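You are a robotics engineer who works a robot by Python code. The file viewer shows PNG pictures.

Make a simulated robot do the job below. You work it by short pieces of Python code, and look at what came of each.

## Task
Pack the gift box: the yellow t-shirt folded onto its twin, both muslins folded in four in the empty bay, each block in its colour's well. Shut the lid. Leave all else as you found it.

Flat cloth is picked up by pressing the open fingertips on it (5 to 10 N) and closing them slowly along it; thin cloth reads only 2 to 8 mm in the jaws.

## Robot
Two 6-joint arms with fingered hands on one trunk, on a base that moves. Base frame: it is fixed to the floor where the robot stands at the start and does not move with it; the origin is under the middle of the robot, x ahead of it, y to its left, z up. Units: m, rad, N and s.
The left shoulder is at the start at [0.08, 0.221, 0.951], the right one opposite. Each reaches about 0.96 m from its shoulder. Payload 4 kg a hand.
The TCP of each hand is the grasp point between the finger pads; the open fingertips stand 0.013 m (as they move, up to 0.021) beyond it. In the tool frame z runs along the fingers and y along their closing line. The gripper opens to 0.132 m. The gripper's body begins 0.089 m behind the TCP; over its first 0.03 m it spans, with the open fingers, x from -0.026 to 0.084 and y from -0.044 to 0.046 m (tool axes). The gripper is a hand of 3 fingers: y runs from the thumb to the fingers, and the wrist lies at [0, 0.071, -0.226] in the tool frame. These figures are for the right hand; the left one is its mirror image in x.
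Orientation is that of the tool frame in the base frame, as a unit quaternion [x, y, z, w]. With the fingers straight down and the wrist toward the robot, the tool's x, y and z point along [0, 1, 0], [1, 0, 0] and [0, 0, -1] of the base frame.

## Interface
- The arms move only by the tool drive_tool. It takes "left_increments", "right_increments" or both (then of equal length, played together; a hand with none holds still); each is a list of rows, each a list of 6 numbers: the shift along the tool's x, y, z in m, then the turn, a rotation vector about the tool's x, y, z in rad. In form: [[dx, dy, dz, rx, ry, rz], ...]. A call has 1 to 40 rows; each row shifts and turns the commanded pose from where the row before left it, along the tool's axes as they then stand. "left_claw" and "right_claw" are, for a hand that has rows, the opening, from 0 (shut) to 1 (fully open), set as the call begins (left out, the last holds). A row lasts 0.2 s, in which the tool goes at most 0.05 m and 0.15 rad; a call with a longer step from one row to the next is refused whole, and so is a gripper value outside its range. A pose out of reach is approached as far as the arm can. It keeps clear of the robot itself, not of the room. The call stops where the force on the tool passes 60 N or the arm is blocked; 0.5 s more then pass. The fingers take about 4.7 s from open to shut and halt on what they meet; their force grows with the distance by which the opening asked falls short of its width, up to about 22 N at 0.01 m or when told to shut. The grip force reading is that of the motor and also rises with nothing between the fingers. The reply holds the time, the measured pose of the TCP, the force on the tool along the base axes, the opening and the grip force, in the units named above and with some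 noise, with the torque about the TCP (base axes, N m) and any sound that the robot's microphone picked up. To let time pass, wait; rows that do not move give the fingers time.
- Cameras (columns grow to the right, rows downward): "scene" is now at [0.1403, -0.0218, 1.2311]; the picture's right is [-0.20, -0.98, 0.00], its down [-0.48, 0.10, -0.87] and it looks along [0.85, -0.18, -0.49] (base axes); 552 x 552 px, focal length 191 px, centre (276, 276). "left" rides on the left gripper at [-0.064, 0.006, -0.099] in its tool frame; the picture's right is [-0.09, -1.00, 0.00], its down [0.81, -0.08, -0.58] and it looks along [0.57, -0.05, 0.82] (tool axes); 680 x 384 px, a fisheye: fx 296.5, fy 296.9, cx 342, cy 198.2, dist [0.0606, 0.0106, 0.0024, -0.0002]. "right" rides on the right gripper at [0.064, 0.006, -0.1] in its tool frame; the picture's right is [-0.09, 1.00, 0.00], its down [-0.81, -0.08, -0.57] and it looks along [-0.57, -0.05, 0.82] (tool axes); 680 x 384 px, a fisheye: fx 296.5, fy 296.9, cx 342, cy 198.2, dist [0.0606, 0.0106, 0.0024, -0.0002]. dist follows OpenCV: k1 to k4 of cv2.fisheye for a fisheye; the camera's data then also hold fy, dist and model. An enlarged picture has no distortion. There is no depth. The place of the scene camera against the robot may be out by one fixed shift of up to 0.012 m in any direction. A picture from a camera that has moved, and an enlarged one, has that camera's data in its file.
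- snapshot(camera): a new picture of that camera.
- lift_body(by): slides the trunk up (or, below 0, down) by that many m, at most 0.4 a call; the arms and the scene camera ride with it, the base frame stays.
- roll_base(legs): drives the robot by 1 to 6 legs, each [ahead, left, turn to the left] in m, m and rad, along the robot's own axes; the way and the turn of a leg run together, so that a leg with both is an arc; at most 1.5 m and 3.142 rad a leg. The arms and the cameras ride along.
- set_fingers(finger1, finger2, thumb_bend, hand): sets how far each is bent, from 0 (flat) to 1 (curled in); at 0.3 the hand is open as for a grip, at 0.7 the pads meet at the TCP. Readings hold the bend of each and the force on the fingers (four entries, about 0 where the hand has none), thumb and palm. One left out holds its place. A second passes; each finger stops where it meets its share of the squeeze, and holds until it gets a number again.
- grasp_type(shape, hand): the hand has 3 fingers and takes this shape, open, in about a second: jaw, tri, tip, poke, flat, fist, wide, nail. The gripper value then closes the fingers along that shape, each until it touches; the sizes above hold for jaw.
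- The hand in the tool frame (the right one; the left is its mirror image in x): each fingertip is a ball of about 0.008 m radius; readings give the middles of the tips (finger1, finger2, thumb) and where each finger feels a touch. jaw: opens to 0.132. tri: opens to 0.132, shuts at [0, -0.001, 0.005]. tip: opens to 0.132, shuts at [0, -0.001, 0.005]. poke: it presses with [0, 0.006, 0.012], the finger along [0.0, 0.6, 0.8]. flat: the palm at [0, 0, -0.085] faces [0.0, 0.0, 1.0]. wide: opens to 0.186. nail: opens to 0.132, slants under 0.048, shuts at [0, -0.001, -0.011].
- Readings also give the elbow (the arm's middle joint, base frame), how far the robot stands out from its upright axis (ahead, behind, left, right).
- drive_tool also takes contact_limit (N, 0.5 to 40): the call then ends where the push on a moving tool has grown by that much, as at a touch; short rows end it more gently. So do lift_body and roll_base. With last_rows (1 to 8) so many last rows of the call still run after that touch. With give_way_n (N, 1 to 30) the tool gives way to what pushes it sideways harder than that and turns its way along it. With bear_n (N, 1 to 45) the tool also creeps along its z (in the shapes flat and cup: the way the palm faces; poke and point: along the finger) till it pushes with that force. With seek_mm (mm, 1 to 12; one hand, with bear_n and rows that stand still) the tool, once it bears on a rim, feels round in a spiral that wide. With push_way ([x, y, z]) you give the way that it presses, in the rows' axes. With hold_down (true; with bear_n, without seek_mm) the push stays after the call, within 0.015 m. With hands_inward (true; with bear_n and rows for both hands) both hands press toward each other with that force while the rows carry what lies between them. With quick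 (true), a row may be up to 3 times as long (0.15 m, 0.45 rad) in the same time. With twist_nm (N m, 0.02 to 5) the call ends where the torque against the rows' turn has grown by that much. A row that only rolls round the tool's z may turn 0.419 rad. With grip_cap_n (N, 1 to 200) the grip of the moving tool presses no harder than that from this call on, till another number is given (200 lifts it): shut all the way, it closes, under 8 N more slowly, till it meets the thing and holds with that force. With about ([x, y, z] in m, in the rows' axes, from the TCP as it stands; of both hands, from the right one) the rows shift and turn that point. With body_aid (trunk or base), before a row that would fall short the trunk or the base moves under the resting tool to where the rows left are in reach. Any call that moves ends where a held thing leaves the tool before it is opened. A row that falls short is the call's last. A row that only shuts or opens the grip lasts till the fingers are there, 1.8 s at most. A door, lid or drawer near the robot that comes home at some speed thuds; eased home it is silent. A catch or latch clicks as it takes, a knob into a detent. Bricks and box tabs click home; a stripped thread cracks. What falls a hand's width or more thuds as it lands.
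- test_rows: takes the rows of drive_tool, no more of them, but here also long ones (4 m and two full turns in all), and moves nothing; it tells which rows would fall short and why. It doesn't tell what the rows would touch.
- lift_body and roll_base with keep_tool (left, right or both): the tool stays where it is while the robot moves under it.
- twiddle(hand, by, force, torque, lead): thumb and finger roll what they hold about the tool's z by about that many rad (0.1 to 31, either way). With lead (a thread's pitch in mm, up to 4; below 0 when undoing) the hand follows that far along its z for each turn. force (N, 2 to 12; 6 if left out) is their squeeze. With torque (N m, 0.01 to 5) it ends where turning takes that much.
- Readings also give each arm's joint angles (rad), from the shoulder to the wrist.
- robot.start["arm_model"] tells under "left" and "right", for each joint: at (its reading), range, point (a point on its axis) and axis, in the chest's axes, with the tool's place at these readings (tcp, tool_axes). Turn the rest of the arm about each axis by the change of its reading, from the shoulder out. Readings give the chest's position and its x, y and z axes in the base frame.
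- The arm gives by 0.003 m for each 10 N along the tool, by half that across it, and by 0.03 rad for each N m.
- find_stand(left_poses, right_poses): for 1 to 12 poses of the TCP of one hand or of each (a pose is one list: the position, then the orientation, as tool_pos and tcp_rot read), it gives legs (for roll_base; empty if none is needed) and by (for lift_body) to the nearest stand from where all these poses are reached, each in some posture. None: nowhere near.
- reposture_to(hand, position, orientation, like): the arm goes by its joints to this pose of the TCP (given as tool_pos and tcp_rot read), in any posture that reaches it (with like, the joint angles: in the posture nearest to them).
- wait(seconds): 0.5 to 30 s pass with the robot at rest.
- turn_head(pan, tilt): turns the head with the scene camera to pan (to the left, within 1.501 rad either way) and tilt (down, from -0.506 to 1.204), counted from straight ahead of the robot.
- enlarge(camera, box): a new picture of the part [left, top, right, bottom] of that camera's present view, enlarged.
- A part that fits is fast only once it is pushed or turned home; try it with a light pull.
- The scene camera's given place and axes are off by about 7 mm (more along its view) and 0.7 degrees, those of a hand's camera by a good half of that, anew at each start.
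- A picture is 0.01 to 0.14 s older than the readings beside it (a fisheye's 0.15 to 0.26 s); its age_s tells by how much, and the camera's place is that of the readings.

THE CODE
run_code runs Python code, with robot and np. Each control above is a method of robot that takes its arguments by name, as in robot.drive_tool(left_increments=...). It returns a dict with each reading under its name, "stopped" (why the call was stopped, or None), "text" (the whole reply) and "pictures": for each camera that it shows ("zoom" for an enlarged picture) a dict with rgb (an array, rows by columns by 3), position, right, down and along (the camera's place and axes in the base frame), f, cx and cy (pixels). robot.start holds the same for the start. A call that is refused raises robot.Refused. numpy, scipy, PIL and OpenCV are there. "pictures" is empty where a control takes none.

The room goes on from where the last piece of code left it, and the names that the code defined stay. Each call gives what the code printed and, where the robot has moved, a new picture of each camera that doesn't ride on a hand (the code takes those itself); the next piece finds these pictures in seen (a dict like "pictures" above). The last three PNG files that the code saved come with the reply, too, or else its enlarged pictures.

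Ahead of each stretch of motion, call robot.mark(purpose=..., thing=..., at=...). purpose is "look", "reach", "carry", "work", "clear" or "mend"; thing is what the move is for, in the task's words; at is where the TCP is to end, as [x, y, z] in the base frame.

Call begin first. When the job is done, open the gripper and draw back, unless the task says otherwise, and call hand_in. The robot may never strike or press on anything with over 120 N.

Request:
begin()

```text
The code runs in /workdir/runs/start0.
time_s: 0.0
left_tool_pos: [0.7279, 0.221, 0.4207]
left_tcp_rot: [0.685, 0.685, 0.175, 0.175]
left_wrist_force: [0.0, 0.0, 0.0]
left_ft_torque: [0.0, 0.0, 0.0]
left_width: 0.1319
left_finger_force: 0.0
left_shape: jaw
left_bend: [0.3, 0.3, 0.3]
left_finger forces: [0.0, 0.1, 0.0, 0.0, 0.0, 0.0]
left_fingertips: [[-0.0116, 0.0744, 0.0044], [0.0118, 0.0744, 0.0051], [-0.0003, -0.0752, 0.0038]]
left_joint angles: [0.0, 0.646, 0.0, 0.977, 0.0, -1.819, 0.0]
left_elbow: [0.336, 0.221, 0.675]
right_tool_pos: [0.2581, -0.2215, 1.0021]
right_tcp_rot: [0.707, 0.707, -0.001, -0.001]
right_wrist_force: [0.0, 0.0, 0.0]
right_ft_torque: [0.0, 0.0, 0.0]
right_width: 0.1319
right_finger_force: 0.1
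right_shape: jaw
right_bend: [0.3, 0.3, 0.3]
right_finger forces: [0.0, 0.0, 0.0, 0.0, 0.0, 0.1]
right_fingertips: [[0.0116, 0.0739, 0.0054], [-0.0128, 0.0749, 0.0051], [0.0001, -0.0749, 0.0038]]
right_joint angles: [0.003, 1.36, 0.0, 2.278, 0.002, 1.948, -0.002]
right_elbow: [0.455, -0.222, 0.91]
trunk travel left (down, up): [-0.204, 0.636]
robot x, y, heading: [-0.0018, -0.0021, 0.001]
stands out: [0.81, 0.29, 0.29, 0.29]
chest position: [0.0032, -0.0, 0.9512]
chest axes: [[1.0, 0.0, -0.0033], [0.0, 1.0, 0.0], [0.0033, 0.0, 1.0]]
head pan, tilt: [-0.202, 0.508]
at 0 s; pictures: scene
```

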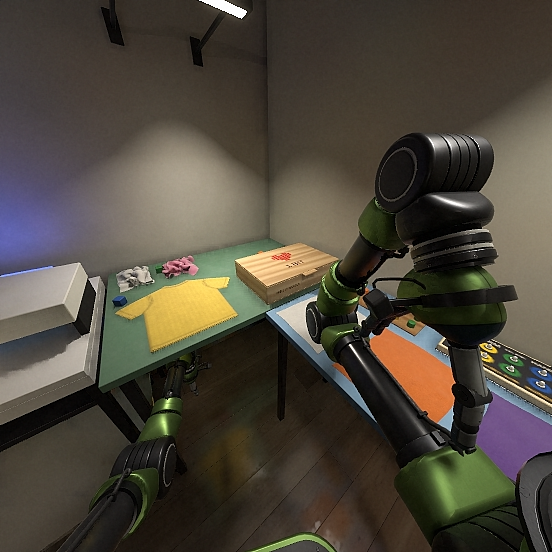

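```python
import json
print({k:v for k,v in robot.start.items() if k not in ('pictures','text')})
p=robot.start['pictures']['scene']
print({k:v for k,v in p.items() if k!='rgb'})
r=robot.enlarge(camera='scene', box=[90,220,350,400])
print(r['text'])
r=robot.enlarge(camera='scene', box=[100,240,220,330])
r=robot.enlarge(camera='scene', box=[220,230,350,330])
```

```text
{'stopped': None, 'time_s': 0.0, 'left_tool_pos': [0.7279, 0.221, 0.4207], 'left_tcp_rot': [0.685, 0.685, 0.175, 0.175], 'left_wrist_force': [0.0, 0.0, 0.0], 'left_ft_torque': [0.0, 0.0, 0.0], 'left_width': 0.1319, 'left_finger_force': 0.0, 'left_shape': 'jaw', 'left_bend': [0.3, 0.3, 0.3], 'left_finger forces': [0.0, 0.1, 0.0, 0.0, 0.0, 0.0], 'left_fingertips': [[-0.0116, 0.0744, 0.0044], [0.0118, 0.0744, 0.0051], [-0.0003, -0.0752, 0.0038]], 'left_joint angles': [0.0, 0.646, 0.0, 0.977, 0.0, -1.819, 0.0], 'left_elbow': [0.336, 0.221, 0.675], 'right_tool_pos': [0.2581, -0.2215, 1.0021], 'right_tcp_rot': [0.707, 0.707, -0.001, -0.001], 'right_wrist_force': [0.0, 0.0, 0.0], 'right_ft_torque': [0.0, 0.0, 0.0], 'right_width': 0.1319, 'right_finger_force': 0.1, 'right_shape': 'jaw', 'right_bend': [0.3, 0.3, 0.3], 'right_finger forces': [0.0, 0.0, 0.0, 0.0, 0.0, 0.1], 'right_fingertips': [[0.0116, 0.0739, 0.0054], [-0.0128, 0.0749, 0.0051], [0.0001, -0.0749, 0.0038]], 'right_joint angles': [0.003, 1.36, 0.0, 2.278, 0.002, 1.948, -0.002], 'right_elbow': [0.455, -0.222, 0.91], 'trunk travel left (down, up)': [-0.204, 0.636], 'robot x, y, heading': [-0.0018, -0.0021, 0.001], 'stands out': [0.81, 0.29, 0.29, 0.29], 'chest position': [0.0032, -0.0, 0.9512], 'chest axes': [[1.0, 0.0, -0.0033], [0.0, 1.0, 0.0], [0.0033, 0.0, 1.0]], 'head pan, tilt': [-0.202, 0.508], 'arm_model': {'left': {'at': [0.00017, 0.6463, 0.0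, 0.97738, -0.00017, -1.81881, 0.00035], 'range': [[-1.8675, 1.8675], [-1.15192, 2.16421], [0.0, 0.0], [0.03491, 2.56563], [-2.86234, 2.86234], [-2.00713, 2.00713], [-3.00197, 3.00197]], 'point': [[0.0765, 0.2208, 0.104], [0.0768, 0.2208, 0.0004], [0.1449, 0.2209, -0.0892], [0.3339, 0.2209, -0.2753], [0.4453, 0.2209, -0.307], [0.6775, 0.221, -0.2939], [0.6641, 0.221, -0.3627]], 'axis': [[-0.0033, 0.0, 1.0], [0.0002, -1.0, 0.0], [0.0, 0.0, 0.0], [0.0002, -1.0, 0.0], [-0.9984, -0.0002, -0.0562], [0.0002, -1.0, -0.0001], [0.1907, -0.0001, 0.9817]], 'slides': [False, False, False, False, False, False, False], 'tcp': [0.725, 0.221, -0.5255], 'tool_axes': [[-0.0005, 1.0, 0.0002], [0.8745, 0.0004, 0.4849], [0.4849, 0.0004, -0.8745]]}, 'right': {'at': [0.00279, 1.35996, 0.0, 2.27765, 0.00192, 1.94866, -0.00192], 'range': [[-1.8675, 1.8675], [-1.15192, 2.16421], [0.0, 0.0], [0.03491, 2.56563], [-2.86234, 2.86234], [-2.00713, 2.00713], [-3.00197, 3.00197]], 'point': [[0.0765, -0.2208, 0.104], [0.0768, -0.2208, 0.0004], [0.1869, -0.2211, -0.0228], [0.4516, -0.2219, -0.0397], [0.4325, -0.2218, 0.0745], [0.3211, -0.2215, 0.2787], [0.2764, -0.2215, 0.2249]], 'axis': [[0.0033, 0.0, -1.0], [-0.0028, -1.0, 0.0], [0.0, 0.0, 0.0], [-0.0028, -1.0, 0.0], [-0.4789, 0.0013, 0.8779], [-0.0011, -1.0, 0.0009], [-0.6393, 0.0, -0.769]], 'slides': [False, False, False, False, False, False, False], 'tcp': [0.2514, -0.2215, 0.0528], 'tool_axes': [[-0.0004, 1.0, 0.0003], [1.0, 0.0004, 0.0046], [0.0046, 0.0004, -1.0]]}}}
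{'position': array([ 0.1403, -0.0218,  1.2311]), 'right': array([-2.016e-01, -9.795e-01,  7.000e-04]), 'down': array([-0.4797,  0.0982, -0.8719]), 'along': array([ 0.854 , -0.1761, -0.4896]), 'f': 191.0, 'cx': 276.0, 'cy': 276.0, 'age_s': 0.019}
2.12 times; it has an f, cx and cy of its own
at 0 s; pictures: 002_zoom.png, 003_zoom.png, 004_zoom.png
```

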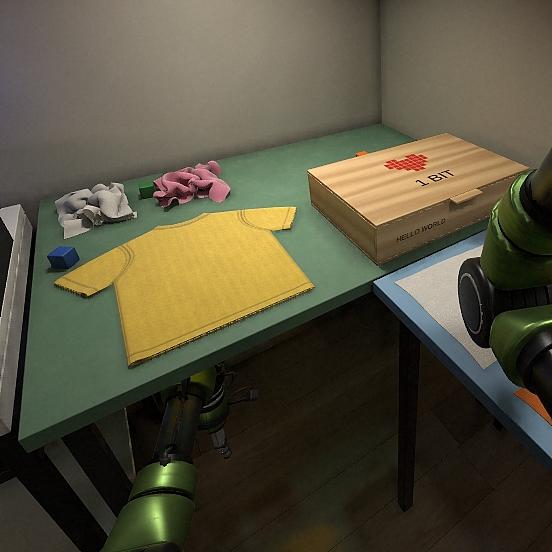

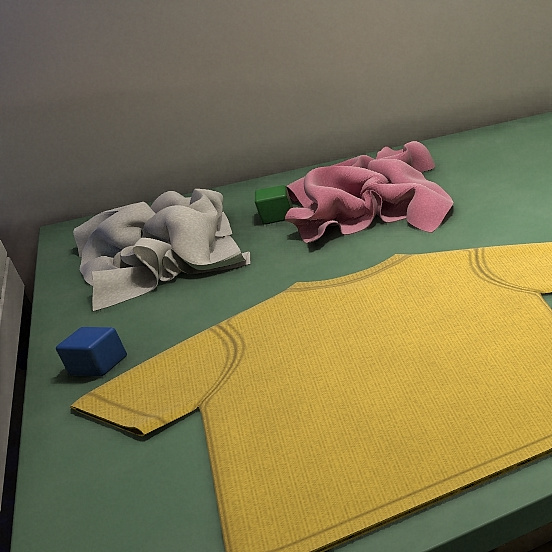

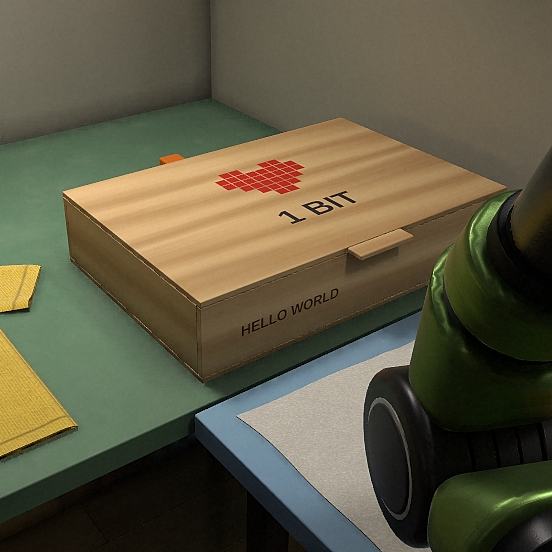

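```python
import numpy as np, cv2, pickle
from PIL import Image, ImageDraw
from scipy.spatial.transform import Rotation as Rot, Slerp
np.set_printoptions(precision=4, suppress=True, linewidth=160)
def ray(p,u,v):
    if p.get('dist') is not None and 'fish' in str(p.get('model','')):
        K=np.array([[p['f'],0,p['cx']],[0,p.get('fy',p['f']),p['cy']],[0,0,1.]])
        x,y=cv2.fisheye.undistortPoints(np.array([[[u,v]]],float),K,np.array(p['dist'],float)).ravel()
    else:
        x=(u-p['cx'])/p['f']; y=(v-p['cy'])/p.get('fy',p['f'])
    d=np.array(p['along'])+x*np.array(p['right'])+y*np.array(p['down'])
    return d/np.linalg.norm(d)
def hit(p,u,v,z):
    d=ray(p,u,v); o=np.array(p['position']); return o+d*(z-o[2])/d[2]
def proj(p,P):
    P=np.atleast_2d(np.array(P,float))-np.array(p['position'])
    c=np.stack([P@np.array(p['right']),P@np.array(p['down']),P@np.array(p['along'])],1)
    if p.get('dist') is not None and 'fish' in str(p.get('model','')):
        r=np.hypot(c[:,0],c[:,1])+1e-12; th=np.arctan2(r,c[:,2]); k=p['dist']
        td=th*(1+k[0]*th**2+k[1]*th**4+k[2]*th**6+k[3]*th**8)
        return np.stack([p['cx']+p['f']*td*c[:,0]/r,p['cy']+p.get('fy',p['f'])*td*c[:,1]/r],1)
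    return np.stack([p['cx']+p['f']*c[:,0]/c[:,2],p['cy']+p.get('fy',p['f'])*c[:,1]/c[:,2]],1)
def tri(obs):
    A=np.zeros((3,3));b=np.zeros(3)
    for p,u,v in obs:
        d=ray(p,u,v);M=np.eye(3)-np.outer(d,d);A+=M;b+=M@np.array(p['position'])
    X=np.linalg.solve(A,b)
    return X,[float(np.linalg.norm(np.cross(X-np.array(p['position']),ray(p,u,v)))) for p,u,v in obs]
def save(img,name): Image.fromarray(np.asarray(img).astype(np.uint8)).save(name)
def snap(c):
    r=robot.snapshot(camera=c); return r['pictures'][c]
def zoom(c,box):
    r=robot.enlarge(camera=c,box=[int(b) for b in box]); return r['pictures']['zoom']
S0=robot.start['pictures']['scene']
Z0a=zoom('scene',[90,220,350,400]); Z0b=zoom('scene',[100,240,220,330]); Z0c=zoom('scene',[220,230,350,330])
L=snap('left');Rr=snap('right')
print({k:v for k,v in L.items() if k!='rgb'})
save(L['rgb'],'l.png');save(Rr['rgb'],'r.png')
save(cv2.resize(S0['rgb'],None,fx=2,fy=2,interpolation=cv2.INTER_CUBIC),'s.png')
for z in (0.68,0.72,0.76):
    print(z,[hit(S0,u,v,z)[:2] for u,v in [(100,388),(266,313),(108,277),(269,238),(151,352),(238,316)]])
```

```text
{'position': array([0.6867, 0.157 , 0.5111]), 'right': array([-0.8738, -0.0934, -0.4772]), 'down': array([-0.3432,  0.8137,  0.4692]), 'along': array([ 0.3444,  0.5738, -0.7431]), 'f': 296.5, 'cx': 342.0, 'cy': 198.2, 'fy': 296.9, 'dist': array([ 0.0606,  0.0106,  0.0024, -0.0002]), 'model': 'fisheye', 'age_s': 0.245}
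0.68 [array([0.5577, 0.4096]), array([ 0.786 , -0.1103]), array([1.2862, 0.7422]), array([ 1.8082, -0.3002]), array([0.6638, 0.3101]), array([0.7908, 0.0104])]
0.72 [array([0.5274, 0.3783]), array([ 0.7392, -0.1039]), array([1.203 , 0.6868]), array([ 1.6871, -0.28  ]), array([0.6258, 0.286 ]), array([0.7436, 0.0081])]
0.76 [array([0.4971, 0.347 ]), array([ 0.6923, -0.0975]), array([1.1199, 0.6313]), array([ 1.566 , -0.2598]), array([0.5878, 0.2619]), array([0.6964, 0.0058])]
at 0 s; pictures: l.png, r.png, s.png
```

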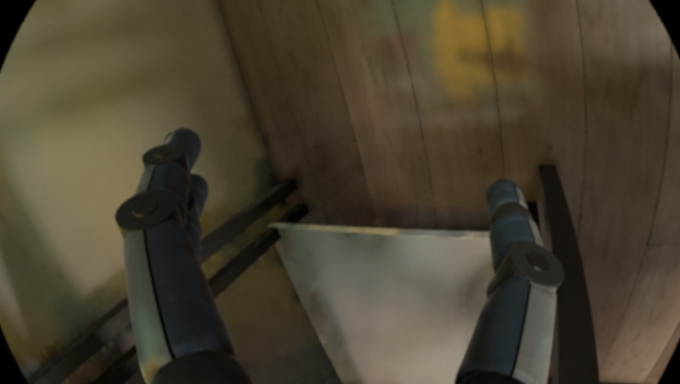

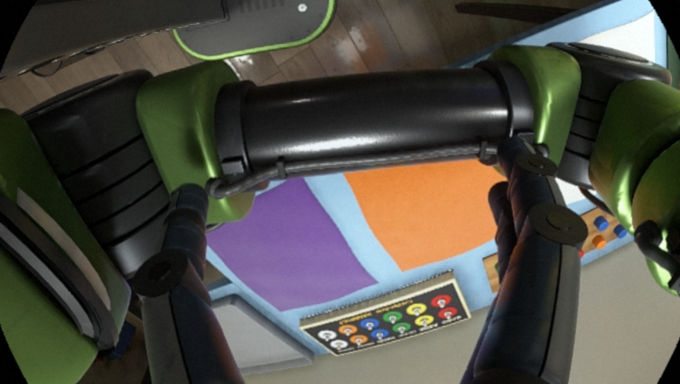

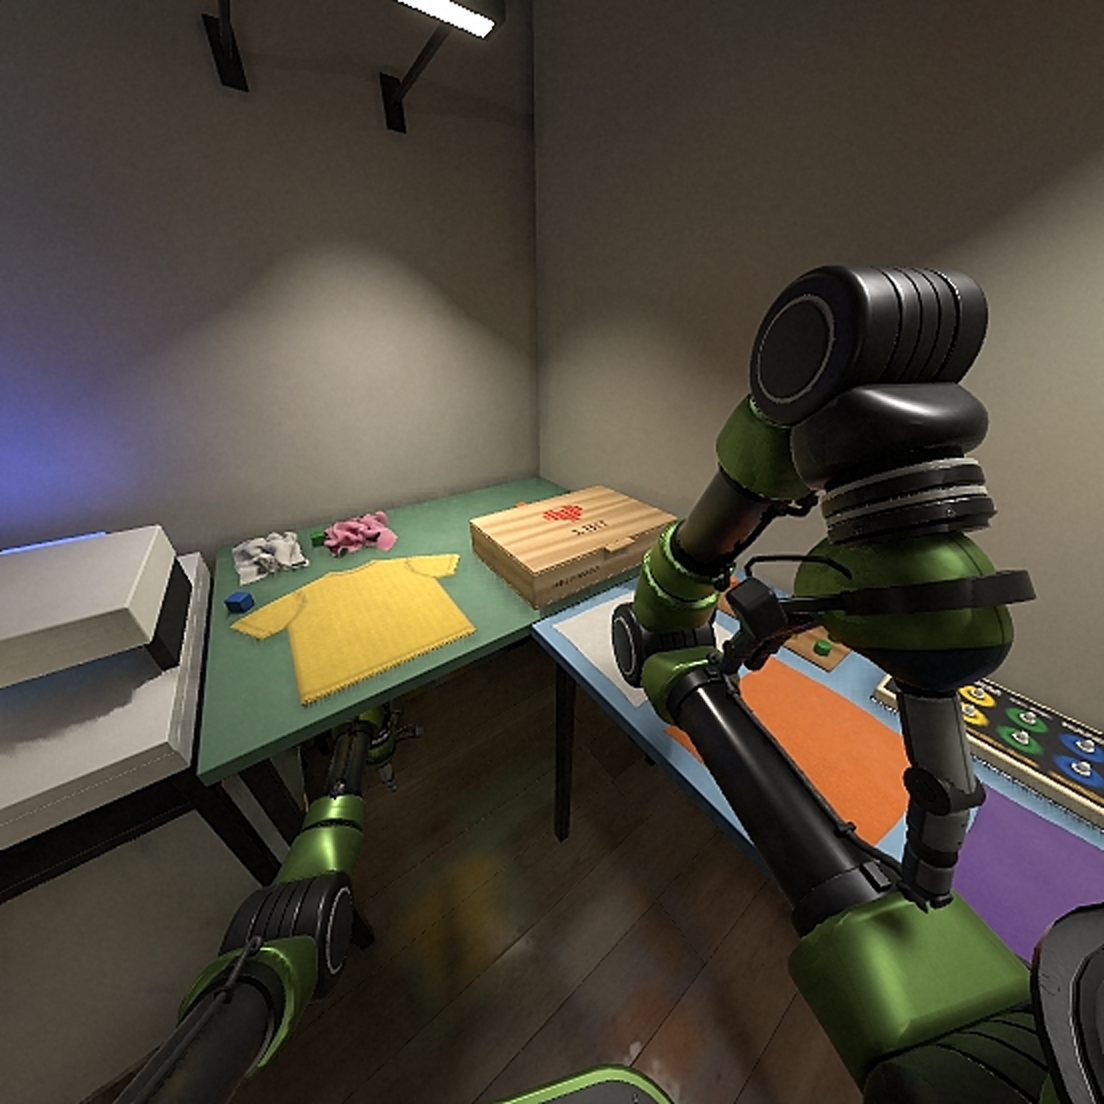

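```python
Z1=zoom('scene',[235,295,365,425])
Z2=zoom('scene',[80,330,230,480])
Z3=zoom('scene',[330,270,552,492])
print({k:v for k,v in Z1.items() if k!='rgb'})
```

```text
{'position': array([ 0.1403, -0.0218,  1.2311]), 'right': array([-0.2016, -0.9795,  0.0007]), 'down': array([-0.4797,  0.0982, -0.8719]), 'along': array([ 0.854 , -0.1761, -0.4896]), 'f': 811.1, 'cx': 174.1, 'cy': -80.7, 'age_s': 0.019}
at 0 s; pictures: 010_zoom.png, 011_zoom.png, 012_zoom.png
```

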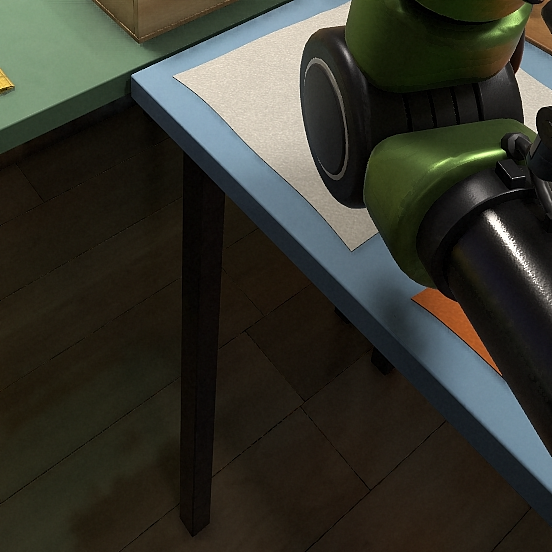

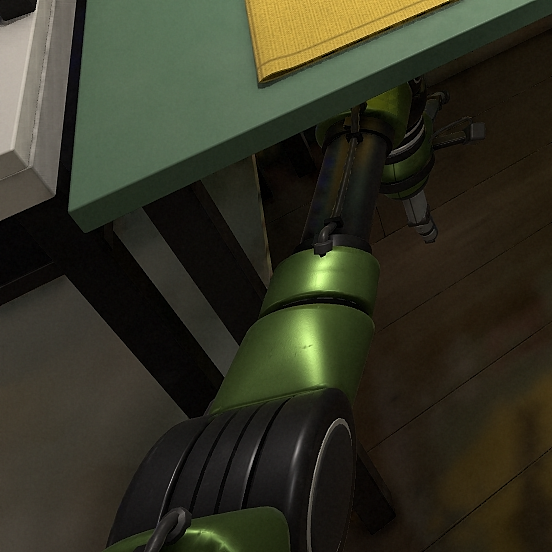

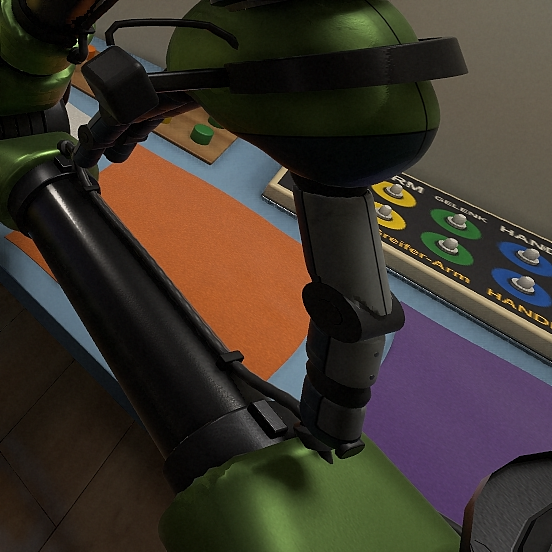

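```python
f=hit(Z1,193,536,0); print('foot',f, hit(Z1,180,519,0),hit(Z1,209,525,0))
for z in (0.70,0.74,0.78,0.82):
    a=hit(Z1,131,76,z); b=hit(Z1,551,490,z); c=hit(Z2,68,213,z); d=hit(Z1,0,126,z)
    print(z,a,b,c,d,np.degrees(np.arctan2(*(a-b)[1::-1])),np.degrees(np.arctan2(*(c-d)[1::-1])))
print('green leg foot',hit(Z2,375,535,0))
AM=robot.start['arm_model']
def fk_chest(side,q,all=False):
    m=AM[side]; R=np.eye(3); t=np.zeros(3); pts=[]
    for i in range(7):
        p=np.array(m['point'][i]); a=np.array(m['axis'][i]); pts.append(R@p+t)
        if np.linalg.norm(a)<0.5: continue
        Ri=Rot.from_rotvec(a/np.linalg.norm(a)*(q[i]-m['at'][i])).as_matrix()
        t=R@(p-Ri@p)+t; R=R@Ri
    P=R@np.array(m['tcp'])+t; Rt=R@np.array(m['tool_axes']).T
    return (P,Rt,np.array(pts)) if all else (P,Rt)
ST=dict(robot.start)
def chest(st=None):
    st=st or ST
    return np.array(st['chest position']),np.array(st['chest axes']).T
for s in ('left','right'):
    P,Rt,pts=fk_chest(s,ST[s+'_joint angles'],True); c,C=chest()
    print(s,C@P+c,ST[s+'_tool_pos'],Rot.from_matrix(C@Rt).as_quat()); print(pts@C.T+c)
    P,Rt,pts=fk_chest(s,np.zeros(7),True); print('zero',P,Rt,pts)
```

```text
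foot [ 0.6579 -0.1545  0.    ] [ 0.6807 -0.1419  0.    ] [ 0.666  -0.1782  0.    ]
0.7 [ 0.7634 -0.1066  0.7   ] [ 0.3439 -0.2925  0.7   ] [0.5438 0.3983 0.7   ] [0.7185 0.0223 0.7   ] 23.907701544701993 114.91953972755752
0.74 [ 0.7164 -0.1002  0.74  ] [ 0.3286 -0.2722  0.74  ] [0.5134 0.3667 0.74  ] [0.6749 0.019  0.74  ] 23.90770154470199 114.91953972755749
0.78 [ 0.6695 -0.0938  0.78  ] [ 0.3133 -0.2518  0.78  ] [0.483 0.335 0.78 ] [0.6314 0.0157 0.78  ] 23.907701544701993 114.91953972755752
0.82 [ 0.6226 -0.0874  0.82  ] [ 0.2979 -0.2314  0.82  ] [0.4526 0.3034 0.82  ] [0.5878 0.0124 0.82  ] 23.907701544701993 114.91953972755752
green leg foot [0.5383 0.3378 0.    ]
left [0.7262 0.2208 0.423 ] [0.7279, 0.221, 0.4207] [0.6849 0.6849 0.1756 0.1757]
[[0.08   0.2208 1.0549]
 [0.08   0.2208 0.9513]
 [0.1478 0.2209 0.8615]
 [0.3361 0.2209 0.6747]
 [0.4474 0.2208 0.6426]
 [0.6796 0.2209 0.6548]
 [0.6659 0.2209 0.586 ]]
zero [ 0.1708  0.2208 -0.9347] [[-0.0001  0.7639  0.6453]
 [ 1.      0.0001  0.0001]
 [ 0.      0.6453 -0.7639]] [[ 0.0765  0.2208  0.104 ]
 [ 0.0768  0.2208  0.0004]
 [ 0.0772  0.2209 -0.1121]
 [ 0.116   0.2208 -0.3745]
 [ 0.0785  0.2208 -0.4841]
 [ 0.0793  0.2209 -0.7167]
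 [ 0.0795  0.2209 -0.7868]]
right [ 0.2546 -0.2215  1.0032] [0.2581, -0.2215, 1.0021] [0.707  0.7072 0.0005 0.0002]
[[ 0.08   -0.2208  1.0549]
 [ 0.08   -0.2208  0.9513]
 [ 0.19   -0.2211  0.9278]
 [ 0.4547 -0.222   0.91  ]
 [ 0.4359 -0.2219  1.0243]
 [ 0.3251 -0.2216  1.2288]
 [ 0.2802 -0.2215  1.1752]]
zero [ 0.1708 -0.2209 -0.9346] [[ 0.      0.7639  0.6454]
 [ 1.      0.      0.    ]
 [-0.0001  0.6454 -0.7639]] [[ 0.0765 -0.2208  0.104 ]
 [ 0.0768 -0.2208  0.0004]
 [ 0.0772 -0.2208 -0.1121]
 [ 0.116  -0.2209 -0.3745]
 [ 0.0785 -0.2208 -0.484 ]
 [ 0.0793 -0.2208 -0.7166]
 [ 0.0795 -0.2208 -0.7866]]
at 0 s; pictures: none, as the robot has not moved
```

```python
lib = r'''
TH=np.radians(24.5); ZT=0.757
def Rz(a): return Rot.from_euler('z',a).as_matrix()
def W(p): return Rz(TH)@np.array(p,float)          # room -> world
def U(p): return Rz(TH).T@np.array(p,float)        # world -> room
def hitU(p,u,v,z=None): return U(hit(p,u,v,ZT if z is None else z))
def projU(p,P): return proj(p,np.atleast_2d(np.array(P,float))@Rz(TH).T)
R0=np.array([[0,1,0],[1,0,0],[0,0,-1.]]).T
def ori(yaw,tilt=0,tdir=0):
    """room-frame orientation: fingers down, tool y toward yaw (deg); then the fingers lean by tilt toward tdir"""
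    R=Rz(np.radians(yaw))@R0
    a=np.radians(tdir); ax=np.array([np.sin(a),-np.cos(a),0])
    return Rot.from_rotvec(ax*np.radians(tilt)).as_matrix()@R
def upd(r):
    for k,v in r.items():
        if k not in('pictures','text'): ST[k]=v
    return r
def pose(s):
    return U(ST[s+'_tool_pos']), Rz(TH).T@Rot.from_quat(ST[s+'_tcp_rot']).as_matrix()
def chestU(base=None):
    if base is None:
        c,C=chest(); return U(c),Rz(TH).T@C
    u,v,h,z=base
    return np.array([u,v,z]),Rz(np.radians(h))
def baseU():
    c,C=chestU(); return (c[0],c[1],np.degrees(np.arctan2(C[1,0],C[0,0])),c[2])
JI=[0,1,3,4,5,6]
_AX={s:[np.array(a)/max(np.linalg.norm(a),1e-9) for a in AM[s]['axis']] for s in AM}
_PT={s:np.array(AM[s]['point']) for s in AM}
def _rod(a,t):
    K=np.array([[0,-a[2],a[1]],[a[2],0,-a[0]],[-a[1],a[0],0]]); return np.eye(3)+np.sin(t)*K+(1-np.cos(t))*K@K
def fkj(s,q):
    m=AM[s]; R=np.eye(3); t=np.zeros(3); pts=[];axs=[]
    for i in range(7):
        p=_PT[s][i]; a=_AX[s][i]; pts.append(R@p+t); axs.append(R@a)
        if i==2: continue
        Ri=_rod(a,q[i]-m['at'][i]); t=R@(p-Ri@p)+t; R=R@Ri
    return R@np.array(m['tcp'])+t, R@np.array(m['tool_axes']).T, np.array(pts), np.array(axs)
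def ik(s,P,R,q0,base=None,lim=True,it=60):
    c,C=chestU(base); Pc=C.T@(np.array(P)-c); Rc=C.T@R; q=np.array(q0,float); rg=np.array(AM[s]['range'])
    for _ in range(it):
        p,r,pts,axs=fkj(s,q); e=np.r_[Pc-p,0.3*Rot.from_matrix(Rc@r.T).as_rotvec()]
        if np.linalg.norm(e)<2e-4: break
        J=np.array([np.r_[np.cross(axs[i],p-pts[i]),0.3*axs[i]] for i in JI]).T
        dq=J.T@np.linalg.solve(J@J.T+1e-4*np.eye(6),e); n=np.abs(dq).max()
        if n>0.4: dq*=0.4/n
        q[JI]+=dq
        if lim: q=np.clip(q,rg[:,0],rg[:,1])
    return q,np.linalg.norm(e)
def margin(s,q):
    rg=np.array(AM[s]['range']); return np.minimum(q-rg[:,0],rg[:,1]-q)[JI].min()
def iks(s,P,R,base=None):
    out=[]
    for j5 in(0,1.5,-1.5,2.6,-2.6):
        for j6 in(-1.2,1.2):
            for j7 in(-2,0,2):
                q,e=ik(s,P,R,[0,0.6,0,1.2,j5,j6,j7],base,it=40)
                if e<1e-3 and not any(np.abs(q-o).max()<0.05 for o in out): out.append(q)
    return out
def links(s,q,base=None):
    c,C=chestU(base); p,r,pts,axs=fkj(s,q); return pts@C.T+c
def interp(P0,R0_,way,step=0.04,rstep=0.12):
    """way: list of (P,R) or (P,R,n); gives the list of poses"""
    out=[];P=np.array(P0,float);R=R0_
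    for w in way:
        P1=np.array(w[0],float); R1=R if w[1] is None else w[1]
        rv=Rot.from_matrix(R.T@R1).as_rotvec()
        n=max(1,int(np.ceil(max(np.linalg.norm(P1-P)/step,np.linalg.norm(rv)/rstep)-1e-6)))
        if len(w)>2: n=w[2]
        for k in range(1,n+1): out.append((P+(P1-P)*k/n,R@Rot.from_rotvec(rv*k/n).as_matrix()))
        P,R=P1,R1
    return out
def torows(P,R,poses):
    rows=[]
    for P1,R1 in poses:
        rows.append([float(x) for x in np.r_[R.T@(P1-P),Rot.from_matrix(R.T@R1).as_rotvec()]]); P,R=P1,R1
    return rows
def check(s,poses,q0=None,base=None,verbose=False):
    q=np.array(ST[s+'_joint angles'] if q0 is None else q0,float); worst=0;mm=9;dq=0;zel=9
    for i,(P,R) in enumerate(poses):
        q1,e=ik(s,P,R,q,base); dq=max(dq,np.abs(q1-q).max()); q=q1; worst=max(worst,e); mm=min(mm,margin(s,q)); Lk=links(s,q,base); zel=min(zel,Lk[3][2])
        if verbose: print(i,P.round(3),q.round(2),'e%.4f'%e,'el',Lk[3].round(2),'wr',Lk[5].round(2))
    return dict(err=round(worst,4),margin=round(mm,2),dq=round(dq,2),elbow_z=round(zel,2),q=q.round(2))
def show(r=None,sides=('left','right')):
    if r is not None: print('stopped:',r.get('stopped'),'t',r.get('time_s'), r.get('sound',''))
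    for s in sides:
        P,R=pose(s); print(s,'P',P.round(4),'yaw %.1f'%np.degrees(np.arctan2(R[1,1],R[0,1])),'z',R[:,2].round(2),'w',ST[s+'_width'],'ff',ST[s+'_finger_force'],'F',U(ST[s+'_wrist_force']).round(1),'q',np.round(ST[s+'_joint angles'],2))
def mark(purpose,thing,at): robot.mark(purpose=purpose,thing=thing,at=[float(x) for x in W(at)])
def drive(left=None,right=None,lc=None,rc=None,quiet=False,**kw):
    """left/right: lists of poses in the room frame"""
    n=max(len(left or []),len(right or [])); rows={}
    for s,ps in(('left',left),('right',right)):
        if ps:
            rr=torows(*pose(s),ps); rows[s]=rr+[[0.]*6]*(n-len(rr))
    r=None
    for a in range(0,n,40):
        args=dict(kw)
        for s in rows: args[s+'_increments']=rows[s][a:a+40]
        if a==0:
            if lc is not None: args['left_claw']=float(lc)
            if rc is not None: args['right_claw']=float(rc)
        r=upd(robot.drive_tool(**args))
        if r['stopped']: break
    if not quiet: show(r,list(rows))
    return r
def path(s,way,**k): return interp(*pose(s),way,**k)
'''
open('lib.py','w').write(lib); exec(lib)
show(); print(baseU())
for z in (0.757,):
    print('table',[hitU(S0,u,v).round(3) for u,v in [(100,388),(266,313),(108,277),(269,238)]])
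    print('shirt',[hitU(Z0a,u,v).round(3) for u,v in [(128,367),(315,287),(54,283),(86,297),(112,285),(157,227),(205,213),(296,207),(290,229),(270,232)]])
    print('box',[hitU(Z0c,u,v).round(3) for u,v in [(204,383),(70,259)]])
    for h in (0.06,0.07,0.08,0.09): print(h,[hitU(Z0c,u,v,ZT+h).round(3) for u,v in [(200,303),(63,191),(340,118),(508,188)]])
    print('blocks',hitU(Z0b,92,340,ZT+.03),hitU(Z0b,272,193,ZT+.03),hitU(Z0c,172,158,ZT+.03))
    print('muslins',hitU(Z0b,160,250,ZT+.02),hitU(Z0b,370,195,ZT+.02))
```

```text
left P [ 0.754  -0.1008  0.4207] yaw -24.5 z [ 0.44 -0.2  -0.88] w 0.1319 ff 0.0 F [0. 0. 0.] q [ 0.    0.65  0.    0.98  0.   -1.82  0.  ]
right P [ 0.143  -0.3086  1.0021] yaw -24.5 z [-0.  0. -1.] w 0.1319 ff 0.1 F [0. 0. 0.] q [ 0.    1.36  0.    2.28  0.    1.95 -0.  ]
(np.float64(0.0029118760668049386), np.float64(-0.001327018376499965), np.float64(-24.5), np.float64(0.9512))
table [array([0.599, 0.111, 0.757]), array([ 0.593, -0.378,  0.757]), array([1.288, 0.111, 0.757]), array([ 1.325, -0.891,  0.757])]
shirt [array([ 0.645, -0.003,  0.757]), array([ 0.643, -0.288,  0.757]), array([0.924, 0.081, 0.757]), array([0.848, 0.037, 0.757]), array([ 0.858, -0.002,  0.757]), array([ 1.021, -0.099,  0.757]), array([ 1.022, -0.199,  0.757]), array([ 0.925, -0.379,  0.757]), array([ 0.844, -0.329,  0.757]), array([ 0.858, -0.29 ,  0.757])]
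box [array([ 0.627, -0.41 ,  0.757]), array([ 0.918, -0.414,  0.757])]
0.06 [array([ 0.666, -0.434,  0.817]), array([ 0.978, -0.44 ,  0.817]), array([ 0.975, -0.894,  0.817]), array([ 0.662, -0.889,  0.817])]
0.07 [array([ 0.653, -0.425,  0.827]), array([ 0.957, -0.432,  0.827]), array([ 0.954, -0.875,  0.827]), array([ 0.649, -0.869,  0.827])]
0.08 [array([ 0.64 , -0.416,  0.837]), array([ 0.936, -0.423,  0.837]), array([ 0.933, -0.855,  0.837]), array([ 0.636, -0.85 ,  0.837])]
0.09 [array([ 0.627, -0.408,  0.847]), array([ 0.915, -0.414,  0.847]), array([ 0.913, -0.835,  0.847]), array([ 0.623, -0.83 ,  0.847])]
blocks [0.9685 0.0562 0.787 ] [ 1.191  -0.1115  0.787 ] [ 1.0523 -0.6429  0.787 ]
muslins [1.1367 0.0008 0.777 ] [ 1.1433 -0.2023  0.777 ]
at 0 s; pictures: none, as the robot has not moved
```

```python
for zc in (1.15,1.25,1.35):
  base=(0.30,-0.04,0,zc)
  print('chest z',zc)
  for P in [(0.65,0.0,0.77),(0.85,0.0,0.77),(1.02,-0.05,0.77),(0.75,-0.15,1.05)]:
    line=''
    for yaw in (0,45,90,135,180,-135,-90,-45):
        sol=iks('left',P,ori(yaw),base)
        if sol:
            q=max(sol,key=lambda q:margin('left',q)); line+=' %4d:m%.2f e%.2f'%(yaw,margin('left',q),links('left',q,base)[3][2])
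        else: line+=' %4d:   --      '%yaw
    print(P,line)
```

```text
chest z 1.15
(0.65, 0.0, 0.77)     0:   --         45:   --         90:m0.04 e0.77  135:m0.03 e0.77  180:m0.11 e0.77 -135:   --        -90:   --        -45:   --      
(0.85, 0.0, 0.77)     0:   --         45:   --         90:m0.09 e0.82  135:m0.23 e0.81  180:m0.18 e0.81 -135:m0.12 e0.82  -90:   --        -45:   --      
(1.02, -0.05, 0.77)     0:   --         45:   --         90:m0.41 e0.95  135:m0.33 e0.91  180:m0.23 e0.90 -135:m0.45 e0.94  -90:   --        -45:   --      
(0.75, -0.15, 1.05)     0:   --         45:   --         90:   --        135:   --        180:   --       -135:   --        -90:   --        -45:   --      
chest z 1.25
(0.65, 0.0, 0.77)     0:   --         45:   --         90:m0.30 e0.87  135:m0.09 e0.88  180:m0.29 e0.88 -135:m0.07 e0.87  -90:   --        -45:   --      
(0.85, 0.0, 0.77)     0:   --         45:   --         90:m0.29 e0.91  135:m0.31 e0.89  180:m0.26 e0.89 -135:m0.32 e0.90  -90:   --        -45:   --      
(1.02, -0.05, 0.77)     0:   --         45:   --         90:m0.53 e1.06  135:m0.42 e0.99  180:m0.30 e0.99 -135:m0.61 e1.04  -90:   --        -45:   --      
(0.75, -0.15, 1.05)     0:   --         45:   --         90:   --        135:   --        180:   --       -135:   --        -90:   --        -45:   --      
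chest z 1.35
(0.65, 0.0, 0.77)     0:   --         45:m0.05 e0.97   90:m0.55 e0.98  135:m0.15 e0.98  180:m0.55 e0.98 -135:m0.29 e0.97  -90:   --        -45:   --      
(0.85, 0.0, 0.77)     0:   --         45:m0.09 e1.03   90:m0.51 e1.00  135:m0.41 e0.99  180:m0.34 e0.99 -135:m0.54 e1.00  -90:m0.11 e1.03  -45:   --      
(1.02, -0.05, 0.77)     0:   --         45:   --         90:   --        135:m0.45 e1.12  180:m0.46 e1.12 -135:   --        -90:   --        -45:   --      
(0.75, -0.15, 1.05)     0:   --         45:   --         90:m0.07 e1.04  135:   --        180:m0.11 e1.03 -135:   --        -90:   --        -45:   --
at 0 s; pictures: none, as the robot has not moved
```

```python
P,R=pose('left')
hd=-24.5
way=[(U([0.56,0.221,0.425]),ori(hd,36,hd)),(U([0.46,0.221,0.50]),ori(hd,50,hd)),(U([0.46,0.221,0.60]),ori(hd,62,hd))]
ps=path('left',way)
print(check('left',ps,verbose=True))
for p_,r_ in ps[-6:]: print((p_+r_@[0,0.082,0.013]).round(3))
print(robot.test_rows(left_increments=torows(P,R,ps))['text'])
```

```text
0 [ 0.723 -0.087  0.422] [ 0.    0.52  0.    1.19 -0.   -1.88 -0.  ] e0.0001 el [0.36 0.08 0.64] wr [ 0.68 -0.07  0.65]
1 [ 0.693 -0.073  0.422] [ 0.    0.4   0.    1.38 -0.   -1.92 -0.  ] e0.0000 el [0.33 0.09 0.62] wr [ 0.64 -0.05  0.65]
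2 [ 0.662 -0.059  0.423] [ 0.    0.29  0.    1.54 -0.   -1.94 -0.  ] e0.0000 el [0.29 0.11 0.6 ] wr [ 0.6  -0.03  0.65]
3 [ 0.632 -0.045  0.424] [ 0.    0.18  0.    1.68 -0.   -1.95 -0.  ] e0.0000 el [0.26 0.12 0.59] wr [ 0.57 -0.02  0.65]
4 [ 0.601 -0.031  0.425] [ 0.    0.08  0.    1.8  -0.   -1.95 -0.  ] e0.0000 el [0.23 0.14 0.58] wr [0.53 0.   0.65]
5 [ 0.578 -0.021  0.444] [ 0.   -0.01  0.    1.95 -0.   -1.95 -0.  ] e0.0000 el [0.19 0.15 0.58] wr [0.5  0.02 0.66]
6 [ 0.556 -0.01   0.462] [ 0.   -0.1   0.    2.08 -0.   -1.93 -0.  ] e0.0000 el [0.16 0.17 0.57] wr [0.46 0.03 0.68]
7 [ 0.533 -0.     0.481] [ 0.   -0.19  0.    2.21  0.   -1.9  -0.  ] e0.0000 el [0.13 0.18 0.58] wr [0.43 0.05 0.69]
8 [0.51 0.01 0.5 ] [ 0.   -0.29  0.    2.32  0.   -1.86 -0.  ] e0.0000 el [0.1  0.2  0.58] wr [0.39 0.06 0.7 ]
9 [0.51  0.01  0.533] [ 0.   -0.3   0.    2.4   0.   -1.86 -0.  ] e0.0000 el [0.1  0.2  0.58] wr [0.38 0.07 0.72]
10 [0.51  0.01  0.567] [ 0.   -0.3   0.    2.48  0.   -1.86 -0.  ] e0.0000 el [0.09 0.2  0.58] wr [0.37 0.07 0.75]
11 [0.51 0.01 0.6 ] [ 0.   -0.3   0.    2.56  0.   -1.87 -0.  ] e0.0000 el [0.1  0.2  0.58] wr [0.36 0.08 0.77]
{'err': np.float64(0.0001), 'margin': np.float64(0.01), 'dq': np.float64(0.21), 'elbow_z': np.float64(0.57), 'q': array([ 0.  , -0.3 ,  0.  ,  2.56,  0.  , -1.87, -0.  ])}
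[ 0.618 -0.039  0.509]
[ 0.593 -0.027  0.532]
[ 0.567 -0.016  0.554]
[ 0.564 -0.014  0.592]
[ 0.56  -0.012  0.629]
[ 0.556 -0.01   0.666]
every row is in reach
left fingertips at the last pose, as now bent (base frame): [[0.498, 0.209, 0.664], [0.498, 0.233, 0.664], [0.427, 0.221, 0.533]]
at 0 s; pictures: scene
```

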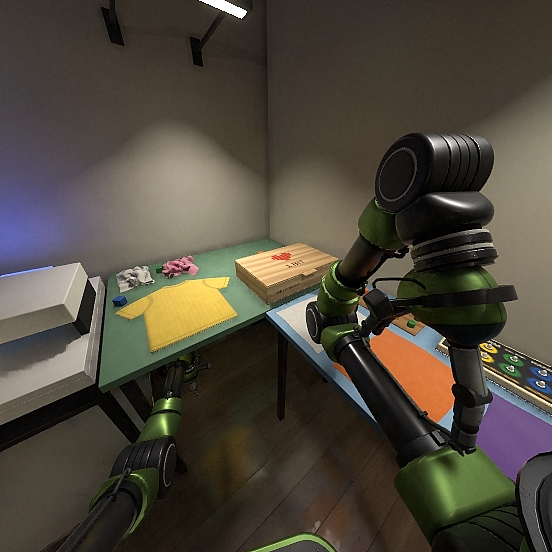

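```python
way=[(U([0.55,0.221,0.425]),ori(hd,36,hd)),(U([0.44,0.221,0.50]),ori(hd,48,hd)),(U([0.435,0.221,0.545]),ori(hd,52,hd))]
ps=path('left',way); print(check('left',ps)); print(ps[-1][0]+ps[-1][1]@[0,0.082,0.013])
mark('clear','left hand out from under the table',ps[-1][0])
r=drive(left=ps)
S1=snap('scene')
if not r['stopped']:
    mark('reach','gift box lid',pose('left')[0]+[0,0,0.4])
    r=upd(robot.lift_body(by=0.4)); show(r); print(baseU())
    S2=snap('scene')
```

```text
{'err': np.float64(0.0001), 'margin': np.float64(0.05), 'dq': np.float64(0.22), 'elbow_z': np.float64(0.57), 'q': array([ 0.  , -0.33,  0.  ,  2.48,  0.  , -1.94, -0.  ])}
[ 0.5427 -0.0045  0.6016]
stopped: None t 2.8 
left P [0.4867 0.0207 0.5454] yaw -24.4 z [ 0.72 -0.33 -0.62] w 0.1319 ff 0.0 F [ 0.2  0.1 -0.4] q [ 0.   -0.34  0.    2.49  0.   -1.94  0.  ]
stopped: None t 8.2 
left P [0.4874 0.0206 0.9447] yaw -24.4 z [ 0.72 -0.33 -0.62] w 0.1319 ff 0.1 F [ 0.2  0.6 -0.4] q [ 0.   -0.34  0.    2.49  0.   -1.94  0.  ]
right P [ 0.144  -0.3088  1.4011] yaw -24.5 z [-0.  0. -1.] w 0.1319 ff 0.0 F [-0.6 -0.3 -0.5] q [ 0.    1.35  0.    2.28  0.    1.96 -0.  ]
(np.float64(0.002274903177191358), np.float64(-0.0010367331066405976), np.float64(-24.5), np.float64(1.3511))
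at 8 s; pictures: scene
```

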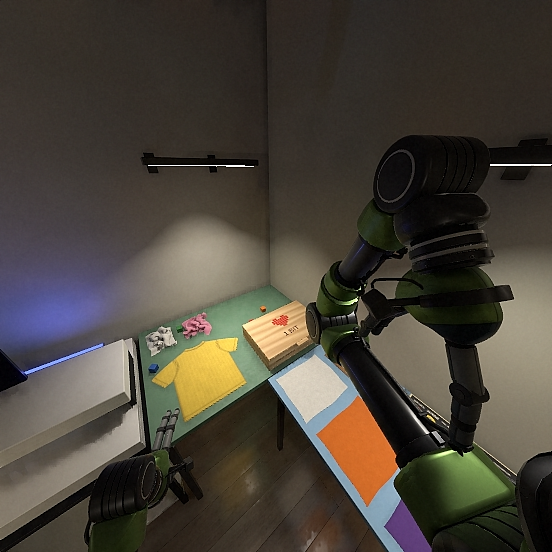

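```python
Z2a=zoom('scene',[130,290,290,450]); Z2b=zoom('scene',[230,280,330,380]); Z2c=zoom('scene',[0,310,200,510])
```

```text
at 8 s; pictures: 020_zoom.png, 021_zoom.png, 022_zoom.png
```

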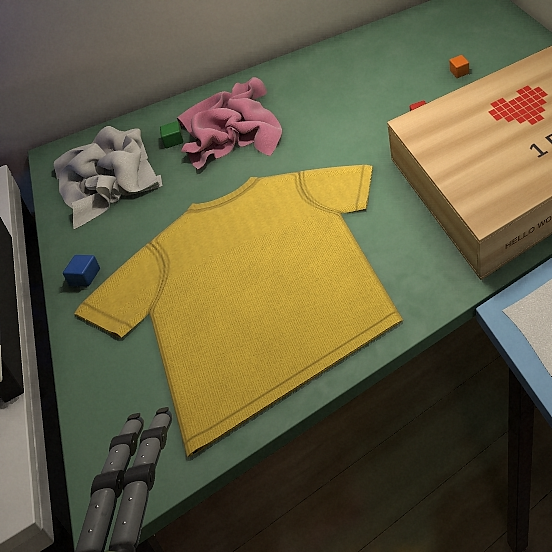

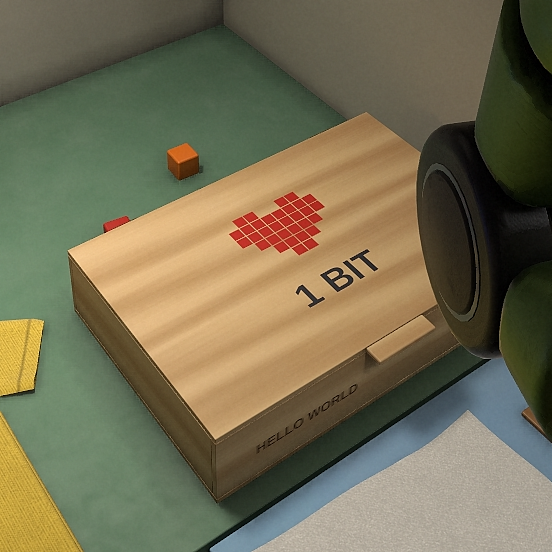

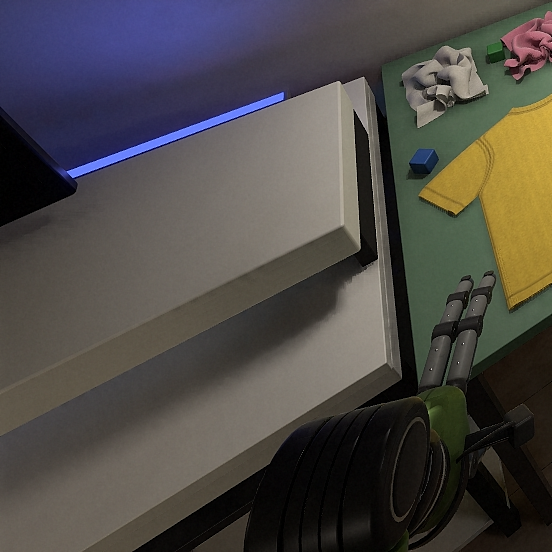

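```python
def T(name,*obs):
    X,e=tri(obs); print(name,U(X).round(4),np.round(e,4)); return U(X)
T('hem L',(Z0a,128,367),(Z2a,188,460)); T('hem R',(Z0a,315,287),(Z2a,403,321))
T('sleeve L',(Z0a,54,283),(Z2a,75,316)); T('sleeve R',(Z0a,296,207),(Z2a,372,165))
T('table far L',(Z0a,40,200),(Z2a,28,149)); T('blue corner',(Z0c,195,414),(Z2a,476,307))
T('box FL bottom',(Z0c,204,383),(Z2b,218,503)); T('box FL top',(Z0c,200,303),(Z2b,216,441)); T('box BL top',(Z0c,63,191),(Z2b,68,250)); T('box BR top',(Z0c,340,118),(Z2b,366,112))
T('tab FL',(Z0c,360,257),(Z2b,380,360)); T('tab FR',(Z0c,413,236),(Z2b,435,326));T('tab BL',(Z0c,347,249),(Z2b,366,348)); T('tab BR',(Z0c,400,229),(Z2b,421,314))
T('orange',(Z0c,172,157),(Z2b,182,150))
T('shelf FR',(S0,88,279),(Z2c,343,224)); T('shelf BR',(S0,80,263),(Z2c,338,82)); T('desk FR',(S0,84,367),(Z2c,389,362))
print('red',hitU(Z2b,116,221,ZT+0.03))
```

```text
hem L [ 0.6163 -0.0079  0.7826] [0.0009 0.0009]
hem R [ 0.6173 -0.2779  0.78  ] [0.0001 0.0001]
sleeve L [0.8748 0.0705 0.7862] [0.0003 0.0003]
sleeve R [ 0.8842 -0.3641  0.7809] [0.0005 0.0005]
table far L [1.269  0.0993 0.7781] [0.0011 0.0011]
blue corner [ 0.581  -0.3698  0.7712] [0.0002 0.0002]
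box FL bottom [ 0.6068 -0.3965  0.7762] [0.0004 0.0004]
box FL top [ 0.6043 -0.3937  0.8637] [0.0003 0.0003]
box BL top [ 0.8752 -0.397   0.8664] [0. 0.]
box BR top [ 0.8733 -0.7977  0.8661] [0. 0.]
tab FL [ 0.5891 -0.5642  0.859 ] [0. 0.]
tab FR [ 0.586  -0.6312  0.862 ] [0.0006 0.0006]
tab BL [ 0.6053 -0.5619  0.8612] [0.0004 0.0004]
tab BR [ 0.6038 -0.6309  0.8625] [0.001 0.001]
orange [ 1.0009 -0.6125  0.8128] [0.0005 0.0005]
shelf FR [0.6949 0.079  1.006 ] [0.028 0.028]
shelf BR [1.065  0.1309 0.9258] [0.0001 0.0001]
desk FR [0.6326 0.1237 0.8111] [0.0001 0.0001]
red [ 0.9634 -0.4971  0.787 ]
at 8 s; pictures: none, as the robot has not moved
```

```python
ZT=0.775
mark('look','table and floor ahead',pose('left')[0])
r=upd(robot.turn_head(pan=0.0,tilt=1.05)); print(r['text'][:1500])
S3=snap('scene'); print({k:v for k,v in S3.items() if k!='rgb'})
save(cv2.resize(S3['rgb'],None,fx=2,fy=2,interpolation=cv2.INTER_CUBIC),'s.png')
```

```text
time_s: 9.5
left_tool_pos: [0.435, 0.2208, 0.9452]
left_tcp_rot: [0.635, 0.636, 0.31, 0.311]
left_wrist_force: [-0.1, 0.6, -0.3]
left_ft_torque: [-0.07, -0.06, -0.08]
left_width: 0.1319
left_finger_force: 0.0
left_shape: jaw
left_bend: [0.3, 0.3, 0.3]
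left_finger forces: [0.0, 0.0, 0.0, 0.1, 0.0, 0.0]
left_fingertips: [[-0.0116, 0.0744, 0.0044], [0.0118, 0.0744, 0.0051], [-0.0003, -0.0752, 0.0038]]
left_joint angles: [0.0, -0.339, 0.0, 2.489, 0.0, -1.939, 0.0]
left_elbow: [-0.008, 0.221, 0.985]
right_tool_pos: [0.2585, -0.2218, 1.4017]
right_tcp_rot: [0.707, 0.707, -0.001, -0.001]
right_wrist_force: [-0.3, -0.2, -0.6]
right_ft_torque: [0.02, -0.04, -0.03]
right_width: 0.1319
right_finger_force: 0.0
right_shape: jaw
right_bend: [0.3, 0.3, 0.3]
right_finger forces: [0.1, 0.1, 0.0, 0.0, 0.1, 0.1]
right_fingertips: [[0.0116, 0.0739, 0.0054], [-0.0128, 0.0749, 0.0051], [0.0001, -0.0749, 0.0038]]
right_joint angles: [0.003, 1.356, 0.0, 2.276, 0.003, 1.951, -0.003]
right_elbow: [0.454, -0.222, 1.308]
trunk travel left (down, up): [-0.604, 0.236]
robot x, y, heading: [-0.0018, -0.0021, 0.001]
stands out: [0.53, 0.29, 0.29, 0.29]
chest position: [0.0026, -0.0, 1.3509]
chest axes: [[1.0, 0.0, -0.0019], [0.0, 1.0, 0.0], [0.0019, 0.0, 1.0]]
head pan, tilt: [-0.002, 1.049]
{'position': array([ 0.1097, -0.0002,  1.5799]), 'right': array([-0.0022, -1.    ,  0.    ]), 'down': array([-0.8674,  0.0019, -0.4975]), 'along': array([ 0.4975, -0.0011, -0.8674]), 'f': 191.0, 'cx': 276.0, 'cy': 276.0, 'age_s': 0.039}
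at 10 s; pictures: scene, s.png
```

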